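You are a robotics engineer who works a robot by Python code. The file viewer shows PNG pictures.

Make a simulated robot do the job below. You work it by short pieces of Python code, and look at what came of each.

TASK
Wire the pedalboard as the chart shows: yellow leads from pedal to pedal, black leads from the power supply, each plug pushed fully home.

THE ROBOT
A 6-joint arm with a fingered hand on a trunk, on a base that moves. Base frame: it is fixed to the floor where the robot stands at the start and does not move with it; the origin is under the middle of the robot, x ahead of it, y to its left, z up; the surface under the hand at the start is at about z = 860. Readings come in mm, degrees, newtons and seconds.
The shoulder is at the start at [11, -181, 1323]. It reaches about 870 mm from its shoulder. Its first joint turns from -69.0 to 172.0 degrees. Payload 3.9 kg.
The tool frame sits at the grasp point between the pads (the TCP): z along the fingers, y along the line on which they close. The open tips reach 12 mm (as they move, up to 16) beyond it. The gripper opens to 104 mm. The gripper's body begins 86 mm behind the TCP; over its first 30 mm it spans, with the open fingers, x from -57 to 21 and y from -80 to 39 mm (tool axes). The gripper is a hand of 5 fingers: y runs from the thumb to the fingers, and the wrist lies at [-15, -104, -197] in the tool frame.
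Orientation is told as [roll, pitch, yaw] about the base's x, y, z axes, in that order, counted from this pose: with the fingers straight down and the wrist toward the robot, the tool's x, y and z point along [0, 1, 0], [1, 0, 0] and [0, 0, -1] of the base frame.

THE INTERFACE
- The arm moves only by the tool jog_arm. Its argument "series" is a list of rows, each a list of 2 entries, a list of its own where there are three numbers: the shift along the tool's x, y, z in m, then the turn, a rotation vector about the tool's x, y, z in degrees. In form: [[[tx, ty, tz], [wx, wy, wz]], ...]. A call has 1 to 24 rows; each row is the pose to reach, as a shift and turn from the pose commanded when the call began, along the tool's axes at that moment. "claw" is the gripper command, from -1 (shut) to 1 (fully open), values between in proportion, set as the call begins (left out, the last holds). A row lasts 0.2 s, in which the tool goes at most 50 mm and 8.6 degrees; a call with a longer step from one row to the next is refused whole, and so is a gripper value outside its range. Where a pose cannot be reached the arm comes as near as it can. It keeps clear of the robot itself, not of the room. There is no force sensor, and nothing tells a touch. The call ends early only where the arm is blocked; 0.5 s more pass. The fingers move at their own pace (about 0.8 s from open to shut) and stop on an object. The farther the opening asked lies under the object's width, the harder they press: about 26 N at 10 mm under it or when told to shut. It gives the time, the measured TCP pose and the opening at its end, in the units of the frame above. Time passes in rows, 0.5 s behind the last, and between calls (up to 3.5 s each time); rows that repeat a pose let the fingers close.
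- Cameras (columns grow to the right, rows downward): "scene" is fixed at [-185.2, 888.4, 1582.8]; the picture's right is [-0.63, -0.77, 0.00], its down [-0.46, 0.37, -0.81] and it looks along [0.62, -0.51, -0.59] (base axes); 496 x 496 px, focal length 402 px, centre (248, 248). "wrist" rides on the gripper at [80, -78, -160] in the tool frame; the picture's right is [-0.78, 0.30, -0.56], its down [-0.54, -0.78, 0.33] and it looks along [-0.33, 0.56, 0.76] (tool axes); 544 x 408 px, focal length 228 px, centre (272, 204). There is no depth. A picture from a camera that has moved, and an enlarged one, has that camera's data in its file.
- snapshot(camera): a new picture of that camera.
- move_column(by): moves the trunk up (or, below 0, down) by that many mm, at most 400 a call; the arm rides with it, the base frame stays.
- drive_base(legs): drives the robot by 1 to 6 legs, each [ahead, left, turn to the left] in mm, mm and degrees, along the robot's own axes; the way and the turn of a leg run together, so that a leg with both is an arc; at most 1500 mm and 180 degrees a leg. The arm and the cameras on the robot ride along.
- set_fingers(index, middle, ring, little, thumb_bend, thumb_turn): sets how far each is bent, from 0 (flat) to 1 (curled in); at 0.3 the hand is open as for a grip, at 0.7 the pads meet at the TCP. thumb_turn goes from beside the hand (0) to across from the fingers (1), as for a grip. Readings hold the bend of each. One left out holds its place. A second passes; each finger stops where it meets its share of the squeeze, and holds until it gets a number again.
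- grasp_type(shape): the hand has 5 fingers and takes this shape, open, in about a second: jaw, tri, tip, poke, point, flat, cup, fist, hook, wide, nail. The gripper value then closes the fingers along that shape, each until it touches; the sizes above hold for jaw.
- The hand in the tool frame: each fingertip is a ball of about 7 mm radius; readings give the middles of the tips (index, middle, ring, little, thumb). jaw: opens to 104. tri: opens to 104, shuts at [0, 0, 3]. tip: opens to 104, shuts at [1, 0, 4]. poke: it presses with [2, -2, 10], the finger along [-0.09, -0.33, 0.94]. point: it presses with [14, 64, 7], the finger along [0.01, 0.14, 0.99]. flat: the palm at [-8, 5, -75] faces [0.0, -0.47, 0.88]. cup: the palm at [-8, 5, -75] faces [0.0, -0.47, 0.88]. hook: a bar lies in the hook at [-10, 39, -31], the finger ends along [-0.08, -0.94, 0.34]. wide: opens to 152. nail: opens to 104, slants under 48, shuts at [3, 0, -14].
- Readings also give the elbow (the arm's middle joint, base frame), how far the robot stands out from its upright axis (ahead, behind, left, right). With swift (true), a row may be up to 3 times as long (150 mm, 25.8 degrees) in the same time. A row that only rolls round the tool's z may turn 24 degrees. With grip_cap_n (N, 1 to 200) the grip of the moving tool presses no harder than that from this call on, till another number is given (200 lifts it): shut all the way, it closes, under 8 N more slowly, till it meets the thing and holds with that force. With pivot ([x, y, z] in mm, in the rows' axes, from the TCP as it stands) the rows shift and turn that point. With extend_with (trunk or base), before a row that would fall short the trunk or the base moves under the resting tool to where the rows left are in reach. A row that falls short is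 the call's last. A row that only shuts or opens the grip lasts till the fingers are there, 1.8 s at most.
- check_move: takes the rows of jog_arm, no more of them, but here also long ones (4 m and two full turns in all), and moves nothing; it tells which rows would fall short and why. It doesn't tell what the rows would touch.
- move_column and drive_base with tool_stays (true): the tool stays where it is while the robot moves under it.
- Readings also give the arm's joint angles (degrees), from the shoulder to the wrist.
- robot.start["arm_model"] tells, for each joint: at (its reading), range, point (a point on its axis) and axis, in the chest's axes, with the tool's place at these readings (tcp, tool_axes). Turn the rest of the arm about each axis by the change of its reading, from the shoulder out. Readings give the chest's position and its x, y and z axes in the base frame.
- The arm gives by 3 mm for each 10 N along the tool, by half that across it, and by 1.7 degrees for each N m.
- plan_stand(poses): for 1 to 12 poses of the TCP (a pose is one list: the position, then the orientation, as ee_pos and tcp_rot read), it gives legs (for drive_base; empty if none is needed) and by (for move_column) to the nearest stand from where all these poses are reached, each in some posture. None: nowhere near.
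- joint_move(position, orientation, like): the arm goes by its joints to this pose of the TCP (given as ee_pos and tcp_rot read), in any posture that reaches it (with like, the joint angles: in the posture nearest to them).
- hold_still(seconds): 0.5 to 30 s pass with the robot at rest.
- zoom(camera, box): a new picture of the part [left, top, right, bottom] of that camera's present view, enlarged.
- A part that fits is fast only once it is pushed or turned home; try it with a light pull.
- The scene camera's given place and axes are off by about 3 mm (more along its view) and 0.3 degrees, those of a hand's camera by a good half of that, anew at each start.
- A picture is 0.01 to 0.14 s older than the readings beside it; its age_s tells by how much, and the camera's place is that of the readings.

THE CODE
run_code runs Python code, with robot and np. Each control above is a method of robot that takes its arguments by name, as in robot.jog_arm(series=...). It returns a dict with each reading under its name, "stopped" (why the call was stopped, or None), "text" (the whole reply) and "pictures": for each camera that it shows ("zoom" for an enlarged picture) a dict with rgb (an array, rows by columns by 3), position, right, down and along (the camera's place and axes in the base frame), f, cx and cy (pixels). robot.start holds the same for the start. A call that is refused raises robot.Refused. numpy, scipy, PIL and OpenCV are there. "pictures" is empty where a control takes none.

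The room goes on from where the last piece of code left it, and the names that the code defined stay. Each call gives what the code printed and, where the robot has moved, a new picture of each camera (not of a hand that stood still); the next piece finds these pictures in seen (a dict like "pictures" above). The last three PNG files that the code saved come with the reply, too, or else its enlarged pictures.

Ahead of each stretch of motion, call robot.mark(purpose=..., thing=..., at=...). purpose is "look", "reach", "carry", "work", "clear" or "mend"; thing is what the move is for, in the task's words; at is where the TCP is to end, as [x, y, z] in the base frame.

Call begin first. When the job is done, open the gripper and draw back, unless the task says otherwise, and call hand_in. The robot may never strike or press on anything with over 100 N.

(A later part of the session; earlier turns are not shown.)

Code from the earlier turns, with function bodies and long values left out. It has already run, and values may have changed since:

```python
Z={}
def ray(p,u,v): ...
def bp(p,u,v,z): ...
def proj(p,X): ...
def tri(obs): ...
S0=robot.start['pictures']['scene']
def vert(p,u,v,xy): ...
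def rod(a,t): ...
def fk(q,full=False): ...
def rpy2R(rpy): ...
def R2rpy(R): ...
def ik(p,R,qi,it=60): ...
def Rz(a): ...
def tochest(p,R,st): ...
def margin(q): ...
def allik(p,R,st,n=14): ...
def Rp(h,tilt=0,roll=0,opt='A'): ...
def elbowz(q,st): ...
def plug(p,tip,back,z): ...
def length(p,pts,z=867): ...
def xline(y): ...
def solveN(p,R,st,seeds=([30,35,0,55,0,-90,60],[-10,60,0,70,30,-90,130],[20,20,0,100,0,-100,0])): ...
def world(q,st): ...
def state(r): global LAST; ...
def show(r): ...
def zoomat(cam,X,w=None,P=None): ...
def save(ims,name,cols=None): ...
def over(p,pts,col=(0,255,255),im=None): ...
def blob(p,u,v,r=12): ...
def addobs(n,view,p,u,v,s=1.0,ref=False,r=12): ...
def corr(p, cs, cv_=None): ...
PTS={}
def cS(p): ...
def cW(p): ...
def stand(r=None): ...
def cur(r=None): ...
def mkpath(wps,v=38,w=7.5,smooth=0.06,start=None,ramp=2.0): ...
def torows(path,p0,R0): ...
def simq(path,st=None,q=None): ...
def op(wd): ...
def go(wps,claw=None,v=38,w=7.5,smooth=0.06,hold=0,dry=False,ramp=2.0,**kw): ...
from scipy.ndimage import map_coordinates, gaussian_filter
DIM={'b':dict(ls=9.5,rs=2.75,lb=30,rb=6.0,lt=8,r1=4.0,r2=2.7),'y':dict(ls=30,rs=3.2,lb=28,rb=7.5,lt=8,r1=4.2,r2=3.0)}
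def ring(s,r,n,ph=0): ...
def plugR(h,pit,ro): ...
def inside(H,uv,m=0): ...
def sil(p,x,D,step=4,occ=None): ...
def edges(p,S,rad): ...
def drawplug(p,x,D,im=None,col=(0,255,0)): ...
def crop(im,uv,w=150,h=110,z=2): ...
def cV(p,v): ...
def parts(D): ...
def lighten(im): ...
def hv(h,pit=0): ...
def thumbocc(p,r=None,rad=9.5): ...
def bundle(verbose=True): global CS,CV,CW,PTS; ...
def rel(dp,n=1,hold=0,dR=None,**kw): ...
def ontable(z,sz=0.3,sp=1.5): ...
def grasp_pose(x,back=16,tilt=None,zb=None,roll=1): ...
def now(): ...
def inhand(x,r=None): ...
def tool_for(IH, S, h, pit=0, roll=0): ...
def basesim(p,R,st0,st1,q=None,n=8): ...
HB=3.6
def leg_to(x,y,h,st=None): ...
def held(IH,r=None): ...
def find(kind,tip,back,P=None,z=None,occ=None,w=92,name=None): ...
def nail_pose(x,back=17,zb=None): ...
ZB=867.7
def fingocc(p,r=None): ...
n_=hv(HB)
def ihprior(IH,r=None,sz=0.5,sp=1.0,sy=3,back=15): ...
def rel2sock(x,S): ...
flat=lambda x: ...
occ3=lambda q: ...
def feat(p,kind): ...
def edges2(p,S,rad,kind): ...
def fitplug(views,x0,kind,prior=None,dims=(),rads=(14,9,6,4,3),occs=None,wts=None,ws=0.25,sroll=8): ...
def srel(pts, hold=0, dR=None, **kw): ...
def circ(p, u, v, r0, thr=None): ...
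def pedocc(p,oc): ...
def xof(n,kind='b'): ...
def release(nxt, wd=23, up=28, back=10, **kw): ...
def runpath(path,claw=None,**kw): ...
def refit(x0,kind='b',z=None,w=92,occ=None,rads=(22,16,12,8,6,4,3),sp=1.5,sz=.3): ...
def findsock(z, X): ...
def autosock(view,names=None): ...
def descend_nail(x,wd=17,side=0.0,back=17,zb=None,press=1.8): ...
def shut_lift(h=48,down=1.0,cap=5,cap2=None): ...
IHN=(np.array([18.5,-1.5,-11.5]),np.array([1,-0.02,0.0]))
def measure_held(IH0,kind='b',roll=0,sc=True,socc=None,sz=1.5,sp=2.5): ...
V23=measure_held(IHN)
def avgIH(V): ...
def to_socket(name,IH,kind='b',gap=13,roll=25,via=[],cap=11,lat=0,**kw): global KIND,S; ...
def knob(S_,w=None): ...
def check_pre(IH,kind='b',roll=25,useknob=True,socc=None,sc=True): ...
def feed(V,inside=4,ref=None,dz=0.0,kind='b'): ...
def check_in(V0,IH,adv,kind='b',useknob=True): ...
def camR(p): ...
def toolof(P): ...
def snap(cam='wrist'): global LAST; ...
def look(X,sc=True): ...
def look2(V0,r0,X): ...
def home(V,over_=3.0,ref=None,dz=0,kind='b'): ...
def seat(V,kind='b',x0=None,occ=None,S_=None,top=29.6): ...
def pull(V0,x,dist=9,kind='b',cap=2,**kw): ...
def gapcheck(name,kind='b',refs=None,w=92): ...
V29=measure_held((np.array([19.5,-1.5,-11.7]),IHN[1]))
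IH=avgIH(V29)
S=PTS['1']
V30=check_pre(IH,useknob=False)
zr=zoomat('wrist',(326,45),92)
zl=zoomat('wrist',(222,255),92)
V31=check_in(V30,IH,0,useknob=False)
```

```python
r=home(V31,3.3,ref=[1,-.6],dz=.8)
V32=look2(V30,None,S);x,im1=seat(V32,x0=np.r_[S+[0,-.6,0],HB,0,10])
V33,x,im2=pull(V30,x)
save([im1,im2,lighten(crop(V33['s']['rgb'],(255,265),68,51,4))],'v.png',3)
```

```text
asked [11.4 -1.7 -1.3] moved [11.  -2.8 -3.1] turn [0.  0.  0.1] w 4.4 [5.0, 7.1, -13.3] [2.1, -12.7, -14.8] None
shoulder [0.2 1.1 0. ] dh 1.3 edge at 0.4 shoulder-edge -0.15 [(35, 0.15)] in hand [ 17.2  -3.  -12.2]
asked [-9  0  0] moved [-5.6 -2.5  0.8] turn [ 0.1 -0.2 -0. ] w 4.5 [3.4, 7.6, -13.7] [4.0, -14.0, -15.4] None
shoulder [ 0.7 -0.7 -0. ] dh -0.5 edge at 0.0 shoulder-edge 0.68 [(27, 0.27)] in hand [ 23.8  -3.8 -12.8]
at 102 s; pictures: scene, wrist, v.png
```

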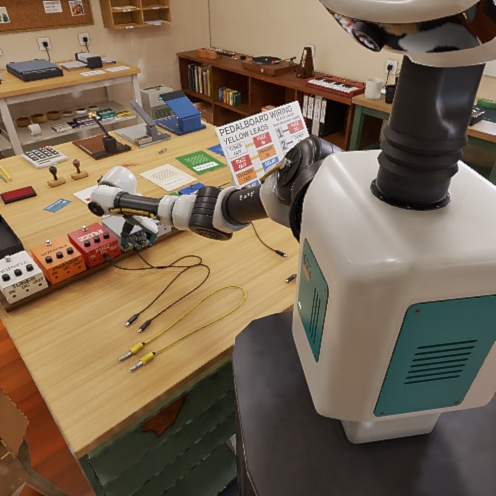

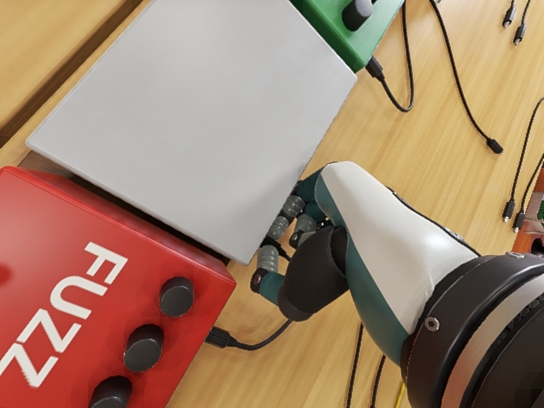

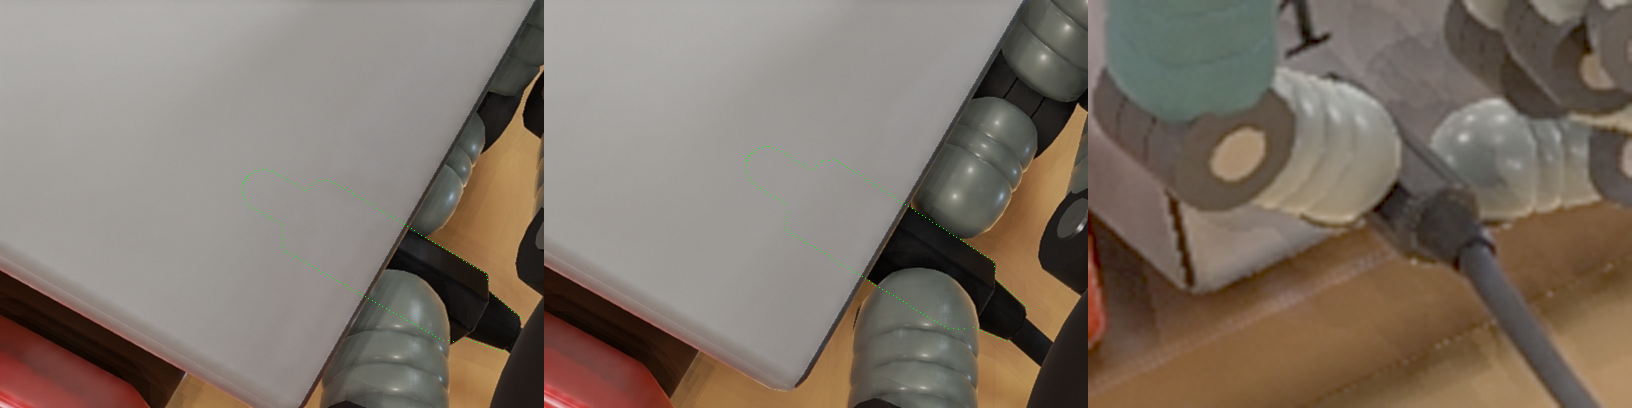

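```python
def scenefit(x0,kind='b',z=None):
    s=cS(zoomat('scene',x0[:3]-hv(x0[3])*12,83,seen['scene']))
    x,D,sd,e=fitplug([s],x0,kind,prior=ontable(z or (ZB if kind=='b' else ZY)),rads=(30,20,12,6,4,3));print('scene fit',x,x[:4]-x0[:4],e);return x,drawplug(s,x,D)
x4,im4=scenefit(xof('b4'));x3,im3=scenefit(xof('b3'))
pg,Rg=nail_pose(x4)
robot.mark(purpose='clear',thing='black plug in supply socket 1',at=(pg+[0,0,40]).tolist())
p,R=cur()
r=release([(p+[-50,15,52],Rp(25,0,12)),(pg+[0,0,40],Rg)],wd=22)
robot.mark(purpose='reach',thing='black lead plug',at=pg.tolist())
snap();x4,im=refit(x4);x3,im3=refit(x3)
ims=autosock('V34',['TUNER IN','TUNER DC','TUNER OUT','PHASER IN','PHASER DC','PHASER OUT','FUZZ IN','FUZZ OUT']);save(ims,'v1.png',8)
save([im,im3],'v.png')
```

```text
scene fit [474.9 670.8 867.7 111.1  -0.1  -9.6] [1.  1.  0.  0.9] [(101, 0.52)]
scene fit [512.1 685.2 867.7 111.1  -0.1 -10.9] [ 0.9  0.6  0.  -0.7] [(99, 0.53)]
t 107.4 stopped None pos [481.2, 651.2, 897.4] rot [0.5, -0.2, 21.4] w 22.3 q [-24.7, 35.4, 0.0, 123.3, 0.1, -72.7, 60.3] base [-25.6, 579.3, 59.1] trunk [-425.0, 32.0]
plug [475.5 671.5 867.7 110.8  -0.8  -6.8] moved [ 0.6  0.7  0.  -0.3] [(133, 0.17)]
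plug [513.  685.9 867.7 110.8  -0.3  -1.9] moved [ 0.8  0.6 -0.  -0.3] [(128, 0.39)]
TUNER IN [-1.1 -0.7]; TUNER DC [-1.1 -0.7]; TUNER OUT [-1.1 -0.6]; PHASER IN [-1.1 -0.6]; PHASER DC [-1.2 -0.6]; PHASER OUT [-1.2 -0.6]; FUZZ IN [-1.4 -0.5]; FUZZ OUT [-1.4 -0.6];
at 107 s; pictures: scene, wrist, v1.png, v.png
```

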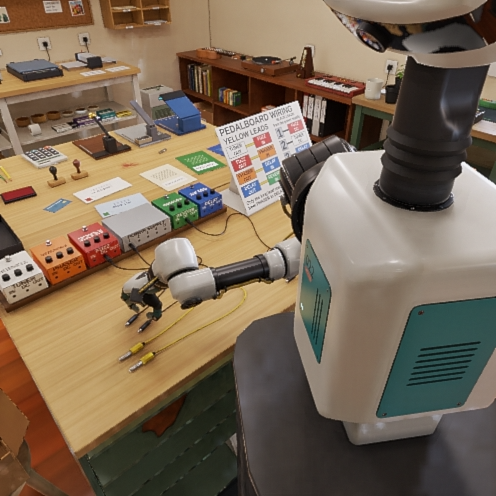

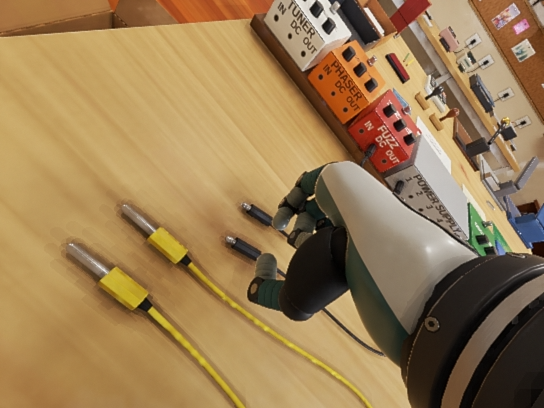

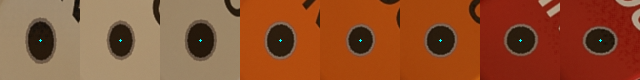

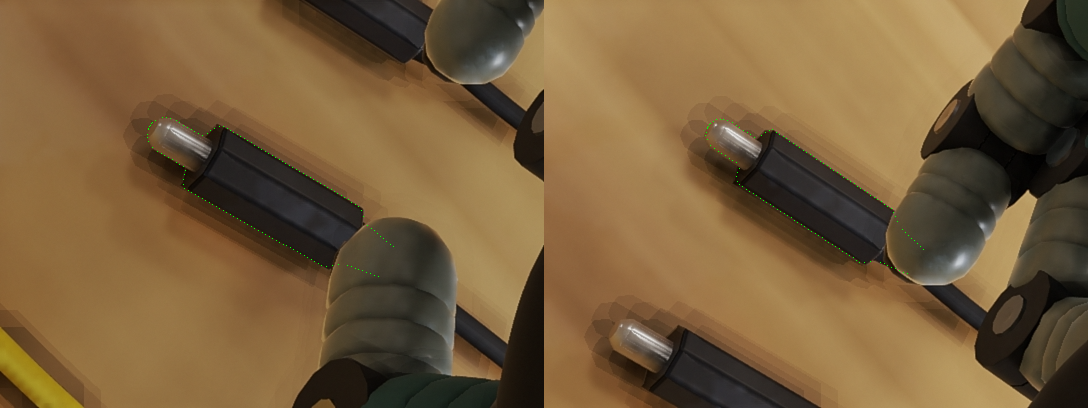

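```python
im2=gapcheck('FUZZ DC','b',['FUZZ IN','FUZZ OUT']);im3=gapcheck('1','b',['FUZZ OUT','2'])
DIM['y']=dict(ls=30,rs=3.2,lb=27,rb=7.5,lt=7,r1=4.0,r2=3.0,n=8);ZY=869.6
ims=[im2,im3];XL={}
for n,t,b in (('L1',(121,205),(188,263)),('L2',(68,243),(148,307))):
    a,bb,h,l=plug(cW(seen['wrist']),t,b,ZY);print(l)
    z=cW(zoomat('wrist',((t[0]+b[0])/2,(t[1]+b[1])/2),125))
    x,Dy,sd,e=fitplug([z],np.r_[bb+(a-bb)/l*34,h,0,0],'y',prior=lambda x:[x[4]/.3,x[5]/1,(x[2]-ZY)/.05],dims=('lb','rb','lt','r1','r2','rs','ls'),rads=(20,16,12,8,6,4,3),ws=.6)
    with np.printoptions(precision=2): print(n,x,{k:round(float(v),2) for k,v in Dy.items()},e)
    ims.append(drawplug(z,x,Dy));XL[n]=x
save(ims,'v.png',2)
Rq=Rz(x4[3]);print([np.round(Rq.T@(bp(cW(seen['wrist']),u,v,864.5)-x4[:3]),0) for u,v in [(195,270),(220,294),(245,313),(280,338),(320,365)]])
```

```text
refs [array([-0. ,  1.2, -0.8]), array([ 0. ,  1.2, -0.8])]
FUZZ DC shoulder [ 1.2 -0.  -0.1] dh 1.3 pitch 3.7 [(53, 0.48)]
refs [array([ 0. ,  1.2, -0.8]), array([ 0. ,  1.2, -0.9])]
1 shoulder [ 1.2  0.  -0.2] dh 0.8 pitch 5.1 [(89, 0.42)]
65.18821576316729
L1 [428.65 719.77 869.6   97.15  -0.03   0.05] {'ls': 29.62, 'rs': 2.32, 'lb': 28.06, 'rb': 7.1, 'lt': 7.0, 'r1': 3.89, 'r2': 2.97, 'n': 8.0} [(275, 0.44)]
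64.631850449186
L2 [389.98 714.77 869.6   97.41  -0.02  -0.07] {'ls': 29.62, 'rs': 2.12, 'lb': 28.09, 'rb': 7.13, 'lt': 6.98, 'r1': 3.91, 'r2': 2.88, 'n': 8.0} [(331, 0.31)]
[array([20., 36., -3.]), array([-8., 44., -3.]), array([-36.,  49.,  -3.]), array([-78.,  56.,  -3.]), array([-131.,   63.,   -3.])]
at 107 s; pictures: v.png
```

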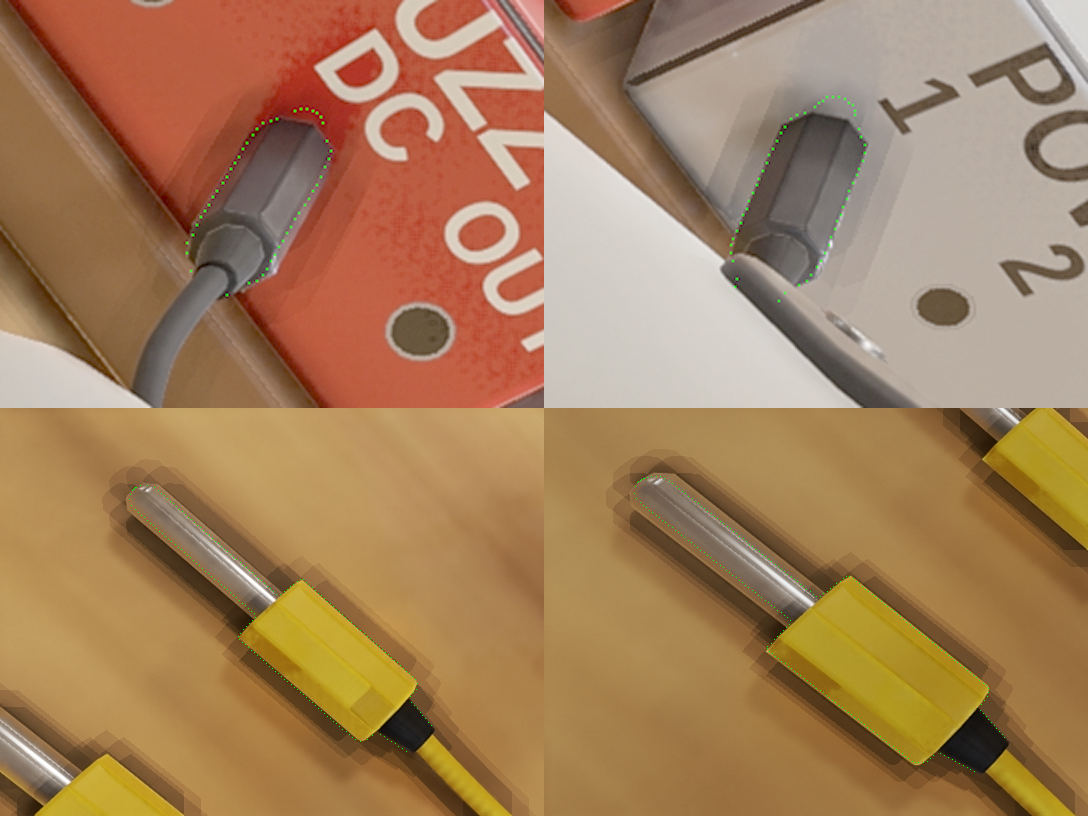

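```python
DIM['y']=dict(ls=30,rs=3.17,lb=28.1,rb=7.12,lt=7,r1=3.9,r2=2.9,n=8);ZY=869.2
pg=descend_nail(x4,17,1.2,back=18,press=2.6)
shut_lift(down=.5,cap2=9)
robot.mark(purpose='carry',thing='black lead plug',at=[741,524,892])
V35=measure_held((np.array([19.5,-1.5,-12]),IHN[1]))
```

```text
t 109.0 stopped None pos [479.9, 651.2, 854.0] rot [-0.3, 0.0, 20.5] w 17.5 q [-23.1, 28.0, 0.0, 116.0, -4.8, -67.6, 56.5] base [-25.6, 579.3, 59.1] trunk [-425.0, 32.0]
tips [3.5, 15.1, -13.9] [2.6, -17.1, -15.1]
err [-0.3  1.9 -1.6]
t 110.5 stopped None pos [479.7, 651.2, 854.0] rot [-0.3, 0.0, 20.5] w 7.1 q [-23.1, 27.9, 0.0, 116.0, -4.9, -67.6, 56.4] base [-25.6, 579.3, 59.1] trunk [-425.0, 32.0]
tips [3.3, 9.5, -13.9] [2.5, -13.1, -15.4]
t 112.3 stopped None pos [480.2, 650.2, 901.2] rot [-0.3, 0.0, 20.5] w 5.6 q [-24.4, 35.4, 0.0, 124.2, -0.2, -74.9, 60.7] base [-25.6, 579.3, 59.1] trunk [-425.0, 32.0]
[2.6, 8.2, -12.7] [2.8, -12.3, -14.8]
wrist only (array([ 20.043,  -1.725, -12.009]), array([ 0.999, -0.042,  0.001])) [(108, 0.27)]
both (array([ 19.881,  -1.286, -11.088]), array([ 0.999, -0.031,  0.019])) [(107, 0.47), (55, 0.64)]
at 112 s; pictures: scene, wrist, v.png
```

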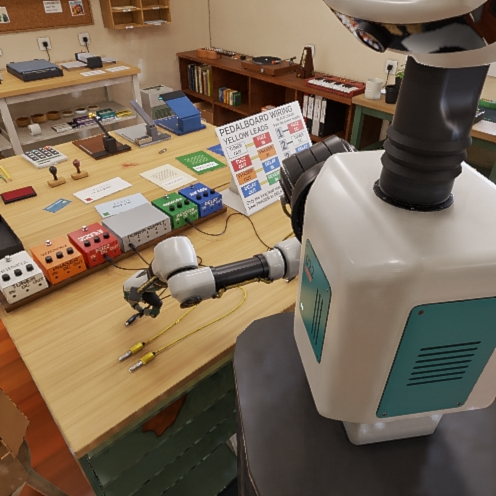

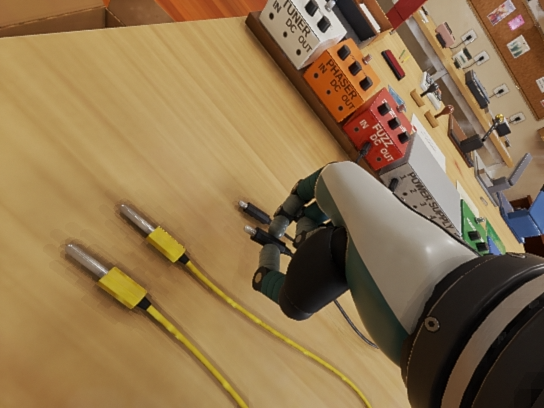

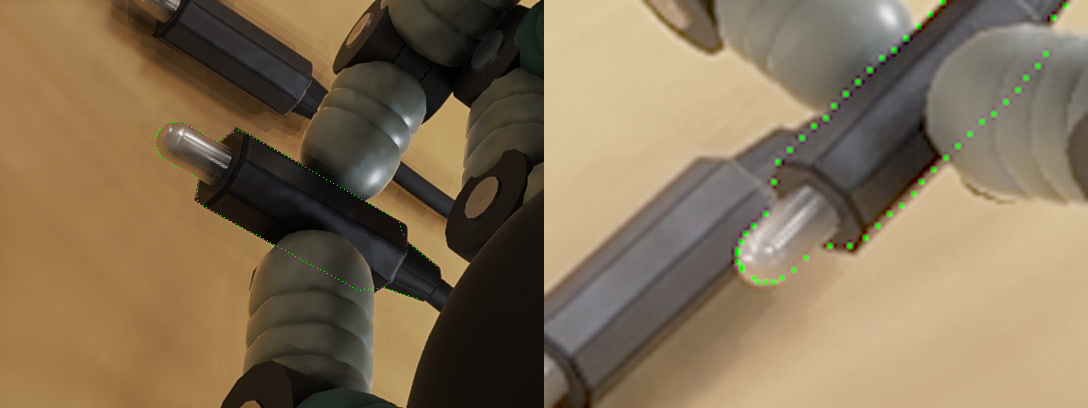

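```python
IH=(np.array([20,-1.6,-11.8]),np.array([1,-.025,0.005]))
S=PTS['2']
via=[tool_for(IH,(600,590,945),62,0,8),tool_for(IH,S-n_*72+[0,0,28],HB+18,0,22)]
r=to_socket('2',IH,via=via,lat=-1.0,cap=10,roll=27)
V36=check_pre(IH,useknob=False,roll=27)
def psref(P=None):
    # lateral place of the supply's left side in this picture, against the map
    S1=PTS['1'];Rq=Rz(HB);z=cW(zoomat('wrist',S1+Rq@[18,20,32],92));pts=np.array([S1+Rq@[t,20,31.5] for t in np.linspace(6,36,16)])
    uv=proj(z,pts);d=proj(z,pts+Rq@[0,1,0])-uv;ts=np.arange(-4,4,.05);Pp=uv[:,None]+ts[None,:,None]*d[:,None]-.5;g=gaussian_filter(z['rgb'].astype(float),(.8,.8,0))
    v=map_coordinates(g[...,2],[Pp[...,1],Pp[...,0]],order=1,mode='nearest');t=ts[4:-4][(v[:,:-8]-v[:,8:]).argmax(1)]
    print('supply left side offset',np.round(np.median(t),2),np.round(t.std(),2));return np.median(t)
psref()
```

```text
[[-26.5  39.4   0.  125.    1.8 -75.1  65.7   0. ]
 [-26.5  42.9   0.  124.3   3.8 -77.3  72.2   0. ]
 [-26.6  47.7   0.  123.4   7.4 -79.9  80.7   0. ]
 [-26.9  52.9   0.  122.3  11.9 -81.9  89.1   0. ]
 [-27.4  58.4   0.  120.9  17.2 -83.1  97.5   0. ]
 [-28.3  64.3   0.  119.3  23.4 -83.4 105.8   0. ]
 [-29.9  70.9   0.  117.3  30.5 -82.1 114.2   0. ]
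 [-32.8  78.5   0.  114.9  38.4 -78.8 122.7   0.6]
 [-31.9  80.2   0.  111.5  44.  -78.1 125.8   1.4]
 [-32.7  83.2   0.  108.   50.3 -75.1 129.6   1.9]
 [-31.1  82.9   0.  104.   55.  -74.5 130.7   1. ]
 [-27.1  80.1   0.   99.6  57.9 -76.4 130.2   0. ]
 [-20.7  75.2   0.   94.3  58.6 -80.7 128.6   0. ]
 [-14.3  70.6   0.   88.5  58.2 -84.5 127.7   0. ]
 [ -6.5  65.1   0.   81.6  55.5 -88.1 126.8   0. ]
 [  2.7  59.5   0.   72.5  50.8 -90.9 125.5   0. ]
 [ 11.   55.6   0.   63.6  46.  -91.8 123.7   0. ]
 [ 14.   54.4   0.   60.1  44.3 -91.8 123.    0. ]
 [ 14.   54.4   0.   60.1  44.3 -91.8 123.    0. ]]
Traceback (most recent call last):
  File "code77", line 5, in <module>
    r=to_socket('2',IH,via=via,lat=-1.0,cap=10,roll=27)
  File "code60", line 10, in to_socket
    return go(via+[(pm,Rm),(p2,R2)],hold=1,claw=-1,grip_cap_n=cap,w=7,**kw)
  File "code19", line 7, in go
    if not dry: raise Exception('ik')
                ^^^^^^^^^^^^^^^^^^^^^
Exception: ik
at 112 s; pictures: none, as the robot has not moved
```

```python
def psref(P=None):
    S1=PTS['1'];Rq=Rz(HB);z=cW(zoomat('wrist',S1+Rq@[18,20,32],92));pts=np.array([S1+Rq@[t,20,31.5] for t in np.linspace(6,36,16)])
    uv=proj(z,pts);d=proj(z,pts+Rq@[0,1,0])-uv;ts=np.arange(-4,4,.05);Pp=uv[:,None]+ts[None,:,None]*d[:,None]-.5;g=gaussian_filter(z['rgb'].astype(float),(.8,.8,0))
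    v=map_coordinates(g[...,2],[Pp[...,1],Pp[...,0]],order=1,mode='nearest');t=ts[4:-4][(v[:,:-8]-v[:,8:]).argmax(1)]
    print('supply left side offset',np.round(np.median(t),2),np.round(t.std(),2));return np.median(t)
def plan_sock(name,IH,kind='b',gap=13,roll=25,via=[],lat=0,rollm=None,up=10,back=30):
    S=PTS[name];ls=DIM[kind]['ls']
    p2,R2=tool_for(IH,S-n_*(ls+gap)+hv(HB+90)*lat+[0,0,.5],HB,0,roll)
    pm,Rm=tool_for(IH,S-n_*(ls+gap+back)+[0,2,up],HB+6,0,roll-5 if rollm is None else rollm)
    return via+[(pm,Rm),(p2,R2)]
def summ(wps,**kw):
    Q=simq(mkpath(wps,w=7),**kw);print(len(Q),'min',Q.min(0),'max',Q.max(0),'step',np.abs(np.diff(Q[:,:7],axis=0)).max());return Q
via=[tool_for(IH,(615,625,938),58,0,0),tool_for(IH,S-n_*72+[0,18,30],HB+18,0,7)]
wps=plan_sock('2',IH,via=via,lat=-1,roll=27,up=16,rollm=19)
Q=summ(wps)
if Q[:,1].max()<74 and Q[:,7].max()<.3:
    KIND='b';r=go(wps,hold=1,claw=-1,grip_cap_n=10,w=7)
    V36=check_pre(IH,useknob=False,roll=27);psref()
```

```text
19 min [ -26.    38.5    0.    60.1    1.  -105.3   64.9    0. ] max [ 14.   55.6   0.  124.7  44.3 -75.3 125.8   0. ] step 6.926014915634099
t 117.4 stopped None pos [717.1, 524.8, 891.9] rot [-0.5, 26.9, -88.0] w 6.0 q [14.7, 53.8, 0.0, 60.8, 43.1, -92.3, 123.5] base [-25.6, 579.3, 59.1] trunk [-425.0, 32.0]
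tips [4.2, 9.4, -14.1] [4.2, -11.7, -14.8]
in hand (array([ 21.231,  -1.663, -11.805]), array([ 0.999, -0.04 ,  0.005])) [(133, 0.56)]
tip rel socket (along,left,up) [-10.9   0.2   1. ] shoulder [-20.5   0.    0.9] dh 0.9 pitch 0.3
supply left side offset 0.1 0.01
at 117 s; pictures: scene, wrist, v.png
```

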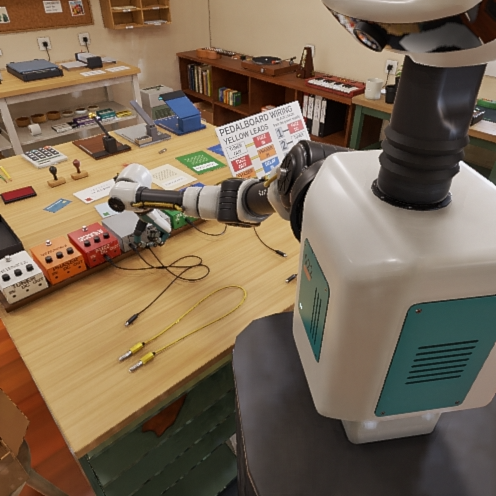

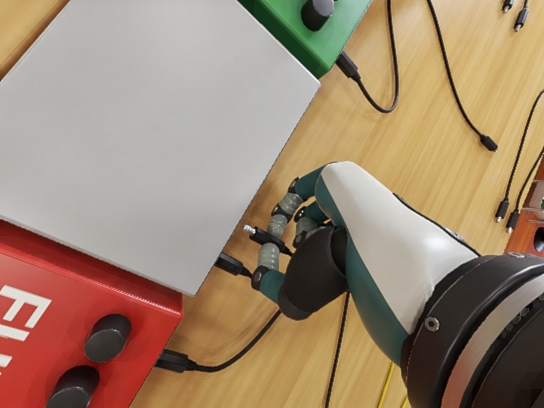

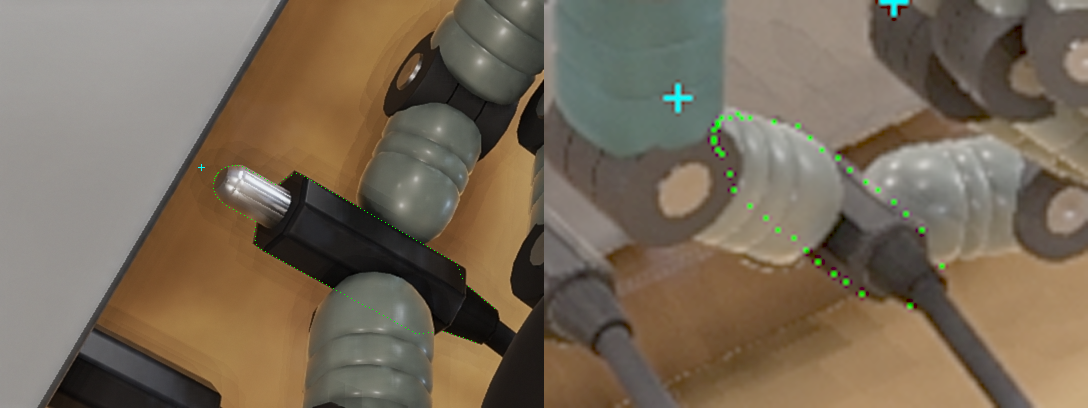

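```python
robot.mark(purpose='work',thing='black plug into supply socket 2',at=[739,525,891])
r=feed(V36,4,ref=[1.3,-.4],dz=.3)
V37=check_in(V36,IH,0,useknob=False);k=psref()
```

```text
asked [16.2 -0.1 -0.5] moved [14.1  0.3 -1.1] turn [ 0.3  0.2 -0.8] w 6.0 [4.2, 9.4, -14.1] [4.2, -11.7, -14.8] None
shift in hand [-1.146 -0.004 -0.001] dir [ 0.001  0.027 -0.   ] [(38, 0.29)]
tip rel socket (along,left,up) [ 2.8 -0.7 -0.8] shoulder [-6.8 -0.5 -0.7] dh -1.3 pitch -0.6
supply left side offset -0.15 0.02
at 119 s; pictures: scene, wrist, v.png
```

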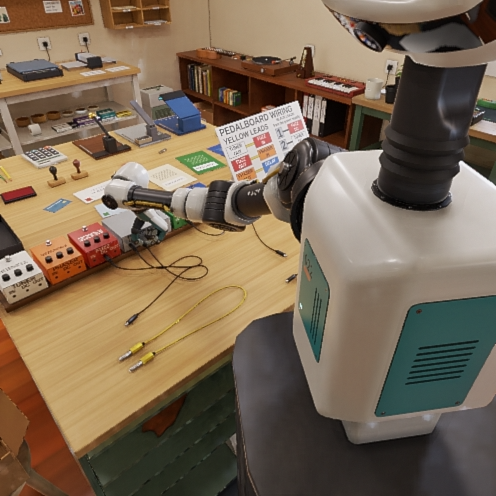

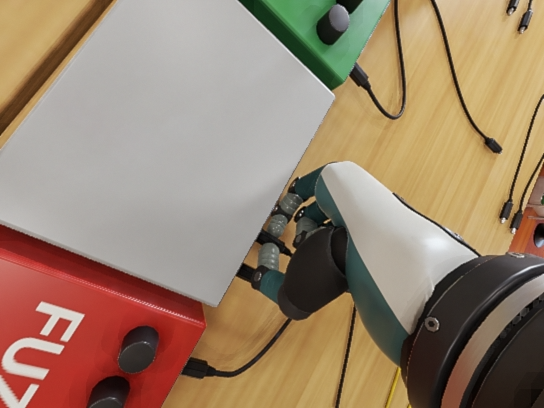

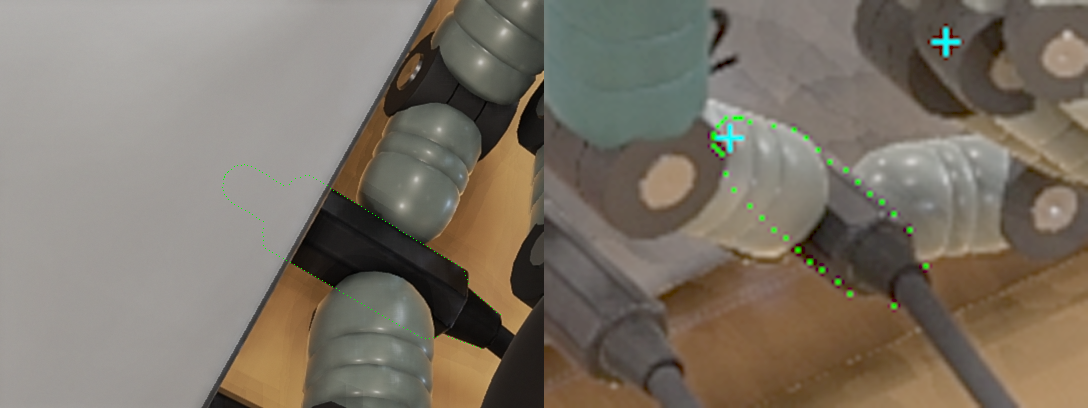

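```python
r=home(V37,3.3,ref=[1,-.6],dz=-.1)
V38=look2(V36,None,S);x,im1=seat(V38,x0=np.r_[S+[0,-.6,0],HB,0,10])
V39,x,im2=pull(V36,x,8)
save([im1,im2,lighten(crop(V39['s']['rgb'],(250,265),68,51,4))],'v.png',3)
```

```text
asked [11.1 -0.5  0.4] moved [10.8 -2.   1.5] turn [-0.  -0.1 -0.1] w 5.7 [4.9, 8.9, -13.2] [3.4, -11.7, -15.7] None
shoulder [ 0.5 -1.7  0. ] dh -0.2 edge at 0.65 shoulder-edge -0.11 [(32, 0.16)] in hand [ 16.9  -1.9 -12.1]
asked [-8  0  0] moved [-6.3  0.   1.1] turn [0.  0.1 0.2] w 6.4 [4.2, 9.0, -11.9] [3.2, -12.2, -14.5] None
shoulder [ 0.7 -1.4 -0. ] dh -3.7 edge at 0.75 shoulder-edge -0.01 [(29, 0.17)] in hand [ 23.   -1.3 -10.9]
at 122 s; pictures: scene, wrist, v.png
```

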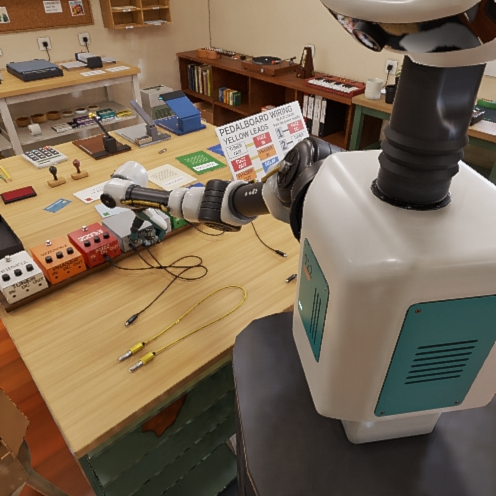

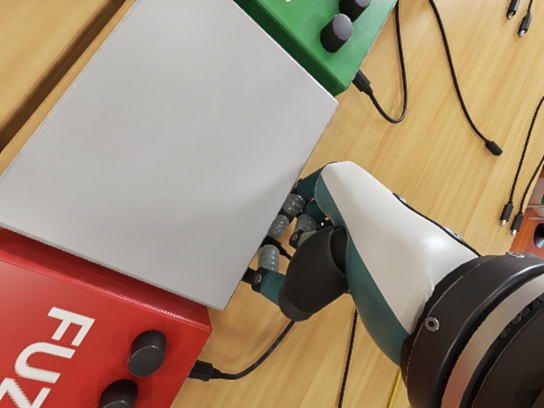

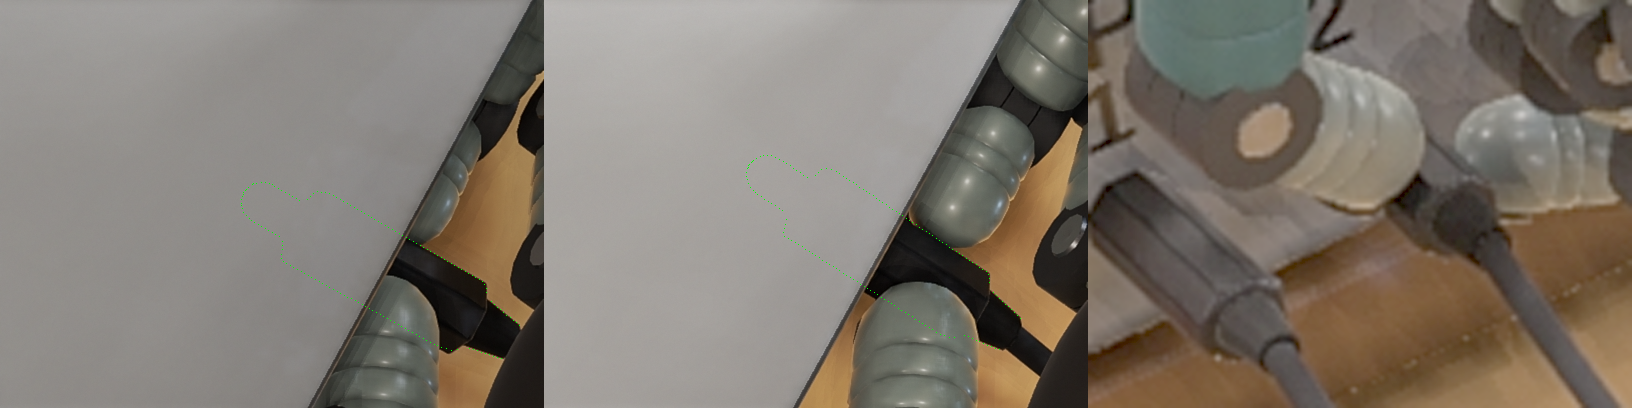

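```python
x3,im3=scenefit(x3)
zc=zoomat('scene',(175,275),83,seen['scene'])
pg,Rg=nail_pose(x3)
robot.mark(purpose='clear',thing='black plug in supply socket 2',at=(pg+[0,0,40]).tolist())
p,R=cur()
def plan_release(nxt,up=28,back=10):
    p,R=cur();return [(p-R[:,2]*up-n_*back,R)]+nxt
nxt=[(p+[-45,30,48],Rp(20,0,8)),(np.array([590,640,925.]),Rp(70,0,0)),(pg+[0,0,40],Rg)]
Q=summ(plan_release(nxt))
r=release(nxt,wd=21)
robot.mark(purpose='reach',thing='black lead plug',at=pg.tolist())
snap();x3,im=refit(x3)
save([im,zc],'v.png')
```

```text
scene fit [513.2 685.4 867.7 110.6  -0.1 -11.8] [ 0.3 -0.4  0.  -0.3] [(99, 0.55)]
20 min [ -19.6   37.     0.    50.1    0.7 -106.6   59.8    0. ] max [ 23.4  54.5   0.  117.6  39.7 -72.1 120.7   0. ] step 8.137670839183379
t 128.0 stopped None pos [519.0, 667.3, 894.3] rot [0.1, 0.2, 20.6] w 20.7 q [-18.0, 36.8, 0.0, 117.0, 4.1, -72.8, 57.9] base [-25.6, 579.3, 59.1] trunk [-425.0, 32.0]
plug [513.7 685.9 867.8 110.   -1.3  -7. ] moved [ 0.5  0.5  0.1 -0.6] [(141, 0.13)]
at 128 s; pictures: scene, wrist, v.png
```

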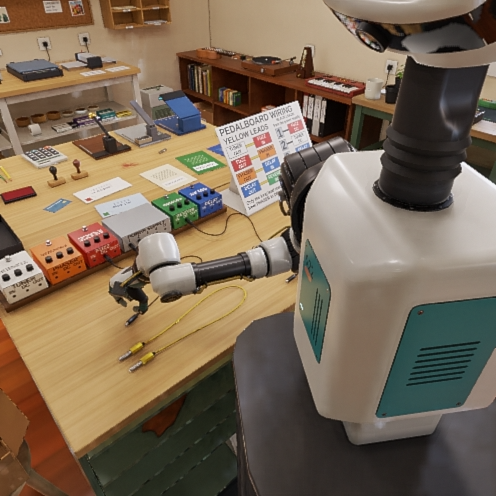

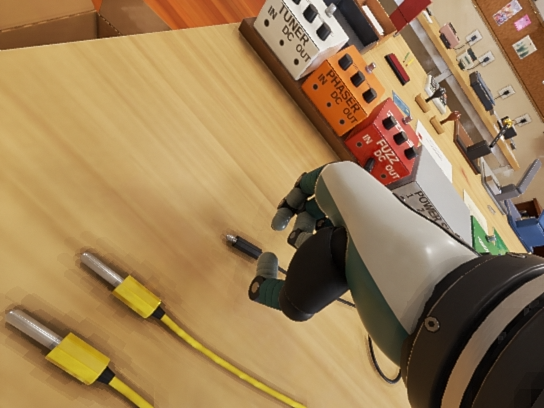

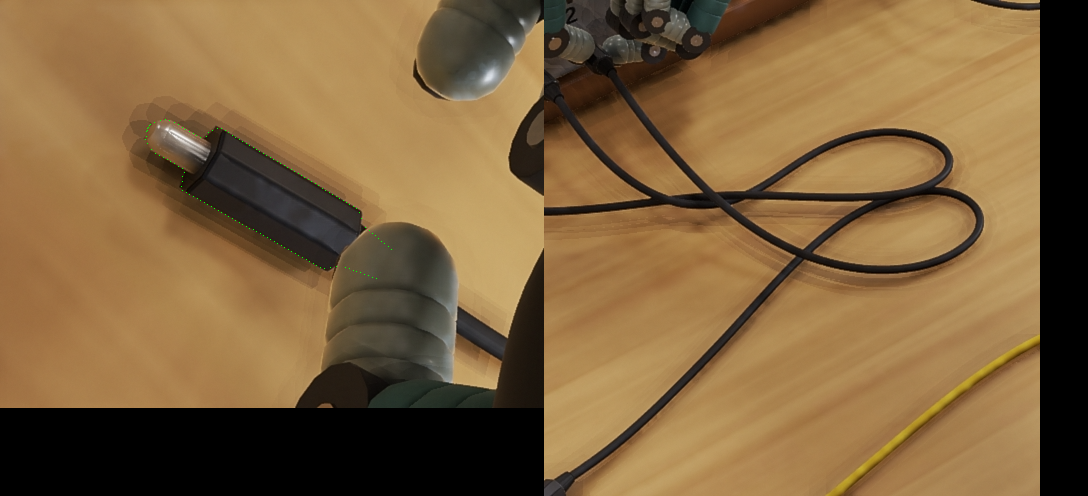

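```python
X,res=tri([(cW(V23['full']),158,57),(cW(V29['full']),146,69),(cS(S0),29.5,421)]);print(X,res)
X,res=tri([(cW(V23['full']),158,57),(cW(V29['full']),146,69)]);print(X,res)
for u,v in [(0,50),(0,130),(0,175),(57,30),(62,72)]: print([bp(cW(V23['full']),u,v,z) for z in (X[2],0)])
for u,v in [(0,390),(0,450),(0,495),(27,460),(65,495),(100,495)]: print('scene',u,v,[bp(cS(S0),u,v,z) for z in (X[2],0)])
pg=descend_nail(x3,20,0.3,back=18,press=2.4)
shut_lift(down=.3,cap2=9)
robot.mark(purpose='carry',thing='black lead plug',at=[722,840,892])
V40=measure_held((np.array([20,-1.5,-12]),IHN[1]))
```

```text
[578.5 929.2 857.3] [ 57.1  74.7 131.6]
[ 809.3 1050.3  704.5] [4. 4.]
[array([ 610.3, 1126.2,  704.5]), array([ 917.2, 1756.5,    0. ])]
[array([ 534.3, 1032.3,  704.5]), array([ 692.2, 1478.7,    0. ])]
[array([497.2, 986.5, 704.5]), array([ 582.4, 1343. ,    0. ])]
[array([ 694.7, 1139.4,  704.5]), array([1166.9, 1795.6,    0. ])]
[array([ 647.2, 1077.3,  704.5]), array([1026.4, 1611.7,    0. ])]
scene 0 390 [array([667.3, 984.4, 704.5]), array([1350.9, 1062.3,    0. ])]
scene 0 450 [array([ 505. , 1021.8,  704.5]), array([1057.8, 1129.9,    0. ])]
scene 0 495 [array([ 406.8, 1044.5,  704.5]), array([ 880.6, 1170.7,    0. ])]
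scene 27 460 [array([445.1, 982.6, 704.5]), array([ 949.6, 1059.1,    0. ])]
scene 65 495 [array([324.4, 944. , 704.5]), array([731.7, 989.4,   0. ])]
scene 100 495 [array([280. , 889.9, 704.5]), array([651.5, 891.7,   0. ])]
t 129.4 stopped None pos [521.4, 666.2, 853.7] rot [-0.3, -0.1, 20.1] w 20.7 q [-16.7, 30.5, 0.0, 109.7, -0.7, -67.0, 54.6] base [-25.6, 579.3, 59.1] trunk [-425.0, 32.0]
tips [3.0, 18.1, -13.2] [1.4, -17.6, -15.2]
err [-0.9 -0.8 -1.9]
t 130.9 stopped None pos [521.0, 666.8, 854.0] rot [-0.3, -0.2, 20.1] w 6.9 q [-16.6, 30.3, 0.0, 109.5, -0.8, -66.9, 54.5] base [-25.6, 579.3, 59.1] trunk [-425.0, 32.0]
tips [3.1, 9.8, -14.9] [3.1, -13.2, -15.1]
t 132.7 stopped None pos [520.9, 666.7, 901.5] rot [-0.3, -0.1, 20.1] w 5.9 q [-17.8, 37.3, 0.0, 117.6, 4.0, -73.9, 58.3] base [-25.6, 579.3, 59.1] trunk [-425.0, 32.0]
[3.9, 9.6, -12.8] [3.1, -13.2, -15.1]
wrist only (array([ 19.329,  -1.316, -12.028]), array([ 1.   , -0.024,  0.001])) [(111, 0.42)]
both (array([ 19.424,  -1.433, -12.12 ]), array([ 1.   , -0.018,  0.015])) [(116, 0.77), (55, 0.44)]
at 133 s; pictures: scene, wrist, v.png
```

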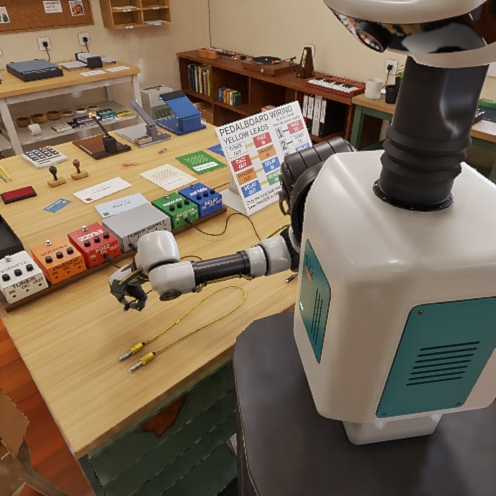

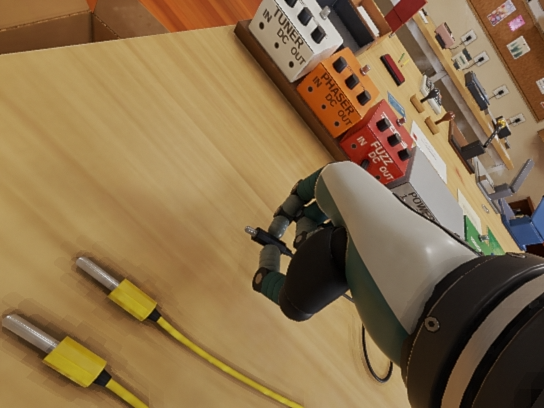

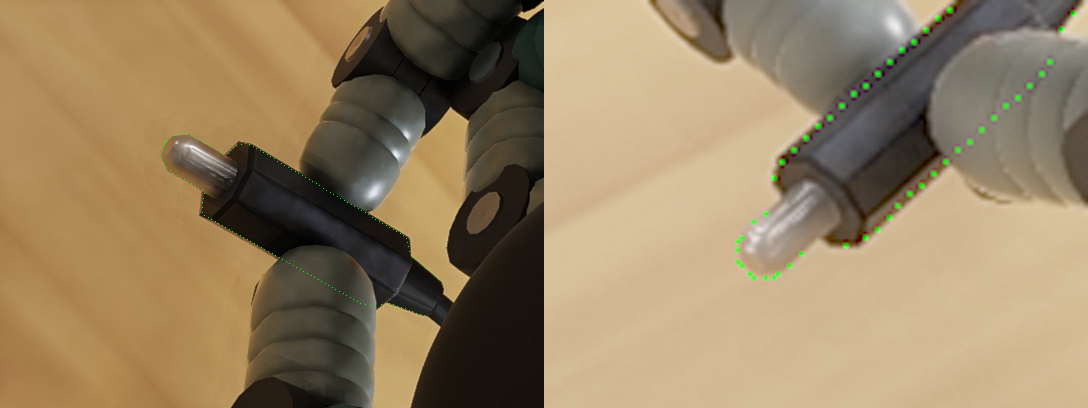

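```python
IH=(np.array([20,-1.4,-12.0]),np.array([1,-.025,0.005]))
S=PTS['TUNER DC'];KIND='b'
st1=(xline(828)+4,828,60,0)
print(solveN(*tool_for(IH,S+n_*4,HB,0,25),st1))
r=go([tool_for(IH,(655,612,945),35,0,4)],w=7)
r=show(robot.drive_base(legs=[leg_to(*st1[:3])]))
wps=plan_sock('TUNER DC',IH,lat=-1,roll=25,up=12,rollm=19)
Q=summ(wps)
if Q[:,1].max()<74 and Q[:,7].max()<.3 and not r['stopped']:
    r=go(wps,hold=1,claw=-1,grip_cap_n=10,w=7)
    V41=check_pre(IH,roll=25)
```

```text
[ 35.8  43.3   0.   40.4  23.4 -91.8 116.4]
t 135.8 stopped None pos [639.0, 600.3, 932.1] rot [0.3, 4.1, -56.7] w 5.9 q [11.2, 38.5, 0.0, 87.9, 6.0, -110.7, 105.9] base [-25.6, 579.3, 59.1] trunk [-425.0, 32.0]
tips [4.8, 9.2, -12.7] [2.6, -11.8, -15.3]
t 138.3 stopped None pos [627.6, 858.6, 932.0] rot [0.3, 4.0, -55.7] w 5.2 q [11.2, 38.5, 0.0, 88.1, 6.0, -110.8, 105.9] base [-34.6, 825.3, 59.7] trunk [-425.0, 32.0]
8 min [  11.1   39.1    0.    58.7    7.8 -110.6  107.1    0. ] max [ 23.3  46.    0.   87.4  31.6 -97.6 126.1   0. ] step 7.328086875299874
t 141.0 stopped None pos [695.9, 838.5, 892.8] rot [-0.3, 25.1, -87.9] w 5.2 q [22.7, 46.0, 0.0, 60.1, 32.0, -97.8, 125.8] base [-34.6, 825.2, 59.7] trunk [-425.0, 32.0]
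tips [4.1, 8.5, -14.7] [4.5, -11.6, -15.3]
in hand (array([ 20.359,  -1.045, -12.005]), array([1.   , 0.012, 0.005])) [(123, 0.38)]
tip rel socket (along,left,up) [-13.8  -3.4   1. ] shoulder [-23.4  -3.1   1.1] dh -2.1 pitch -0.9
knob offset (along,left) [ 1.1 -0.7] area mm2 236
at 141 s; pictures: scene, wrist, v.png
```

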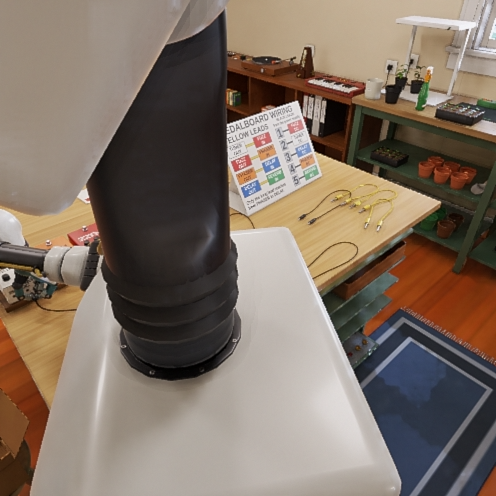

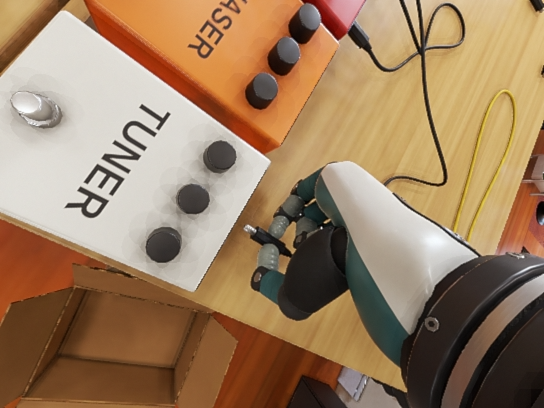

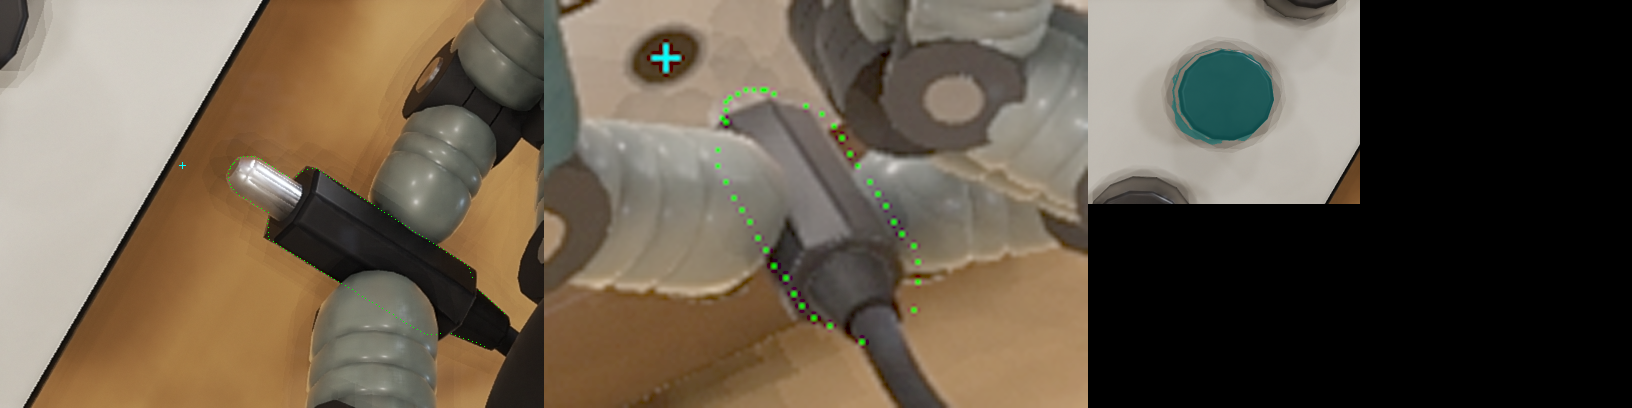

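```python
robot.mark(purpose='work',thing='black plug into TUNER DC',at=[720,839,891])
r=feed(V41,4.2,ref=[.8,-.9],dz=.3)
V42=check_in(V41,IH,0)
```

```text
asked [18.8  1.4 -1.2] moved [19.   1.1 -0. ] turn [ 0.2 -0.7  1.8] w 5.3 [4.1, 8.5, -14.7] [2.8, -12.6, -14.5] None
shift in hand [-2.158  0.326 -0.003] dir [-0.    -0.027  0.   ] [(45, 0.47)]
tip rel socket (along,left,up) [ 3.3 -0.8  1.7] shoulder [-6.3 -0.9  1.6] dh 1.1 pitch 0.4
knob offset (along,left) [ 2.2 -0.1] area mm2 268
at 143 s; pictures: scene, wrist, v.png
```

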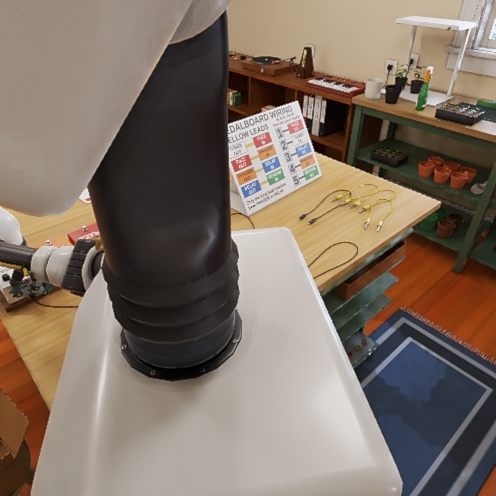

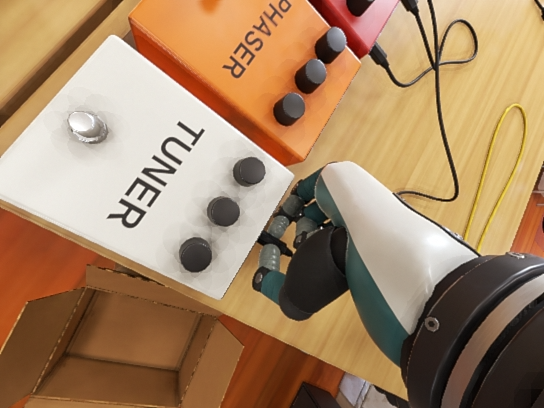

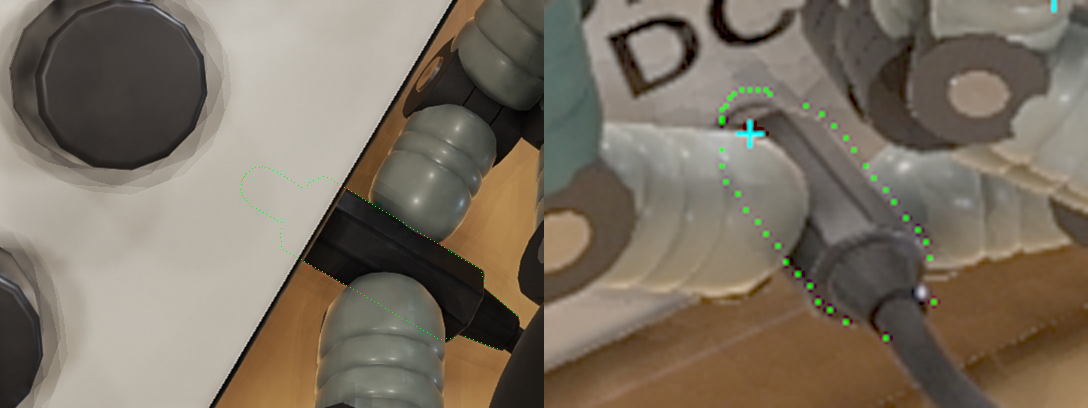

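```python
r=home(V42,3.3,ref=[1,-.9],dz=.7)
V43=look2(V41,None,S);x,im1=seat(V43,x0=np.r_[S+[0,-.8,0],HB,0,10])
V44,x,im2=pull(V41,x,8)
save([im1,im2,lighten(crop(V44['s']['rgb'],proj(V44['s'],S-n_*15),68,51,4))],'v.png',3)
```

```text
asked [10.6  0.4 -0.8] moved [ 8.4  0.4 -2.2] turn [-0.1  0.1 -0. ] w 5.7 [4.3, 8.9, -13.0] [1.7, -12.3, -14.8] None
shoulder [ 0.3 -2.6  0. ] dh 0.4 edge at 0.75 shoulder-edge -0.48 [(42, 0.24)] in hand [ 16.9  -1.1 -12.8]
asked [-8  0  0] moved [-4.1  2.5  0.1] turn [ 0.1 -0.1  0.2] w 6.3 [4.3, 8.9, -13.0] [3.7, -13.0, -15.5] None
shoulder [ 0.8 -1.9  0. ] dh -2.5 edge at 1.15 shoulder-edge -0.31 [(35, 0.23)] in hand [ 21.2  -0.3 -11.8]
at 146 s; pictures: scene, wrist, v.png
```

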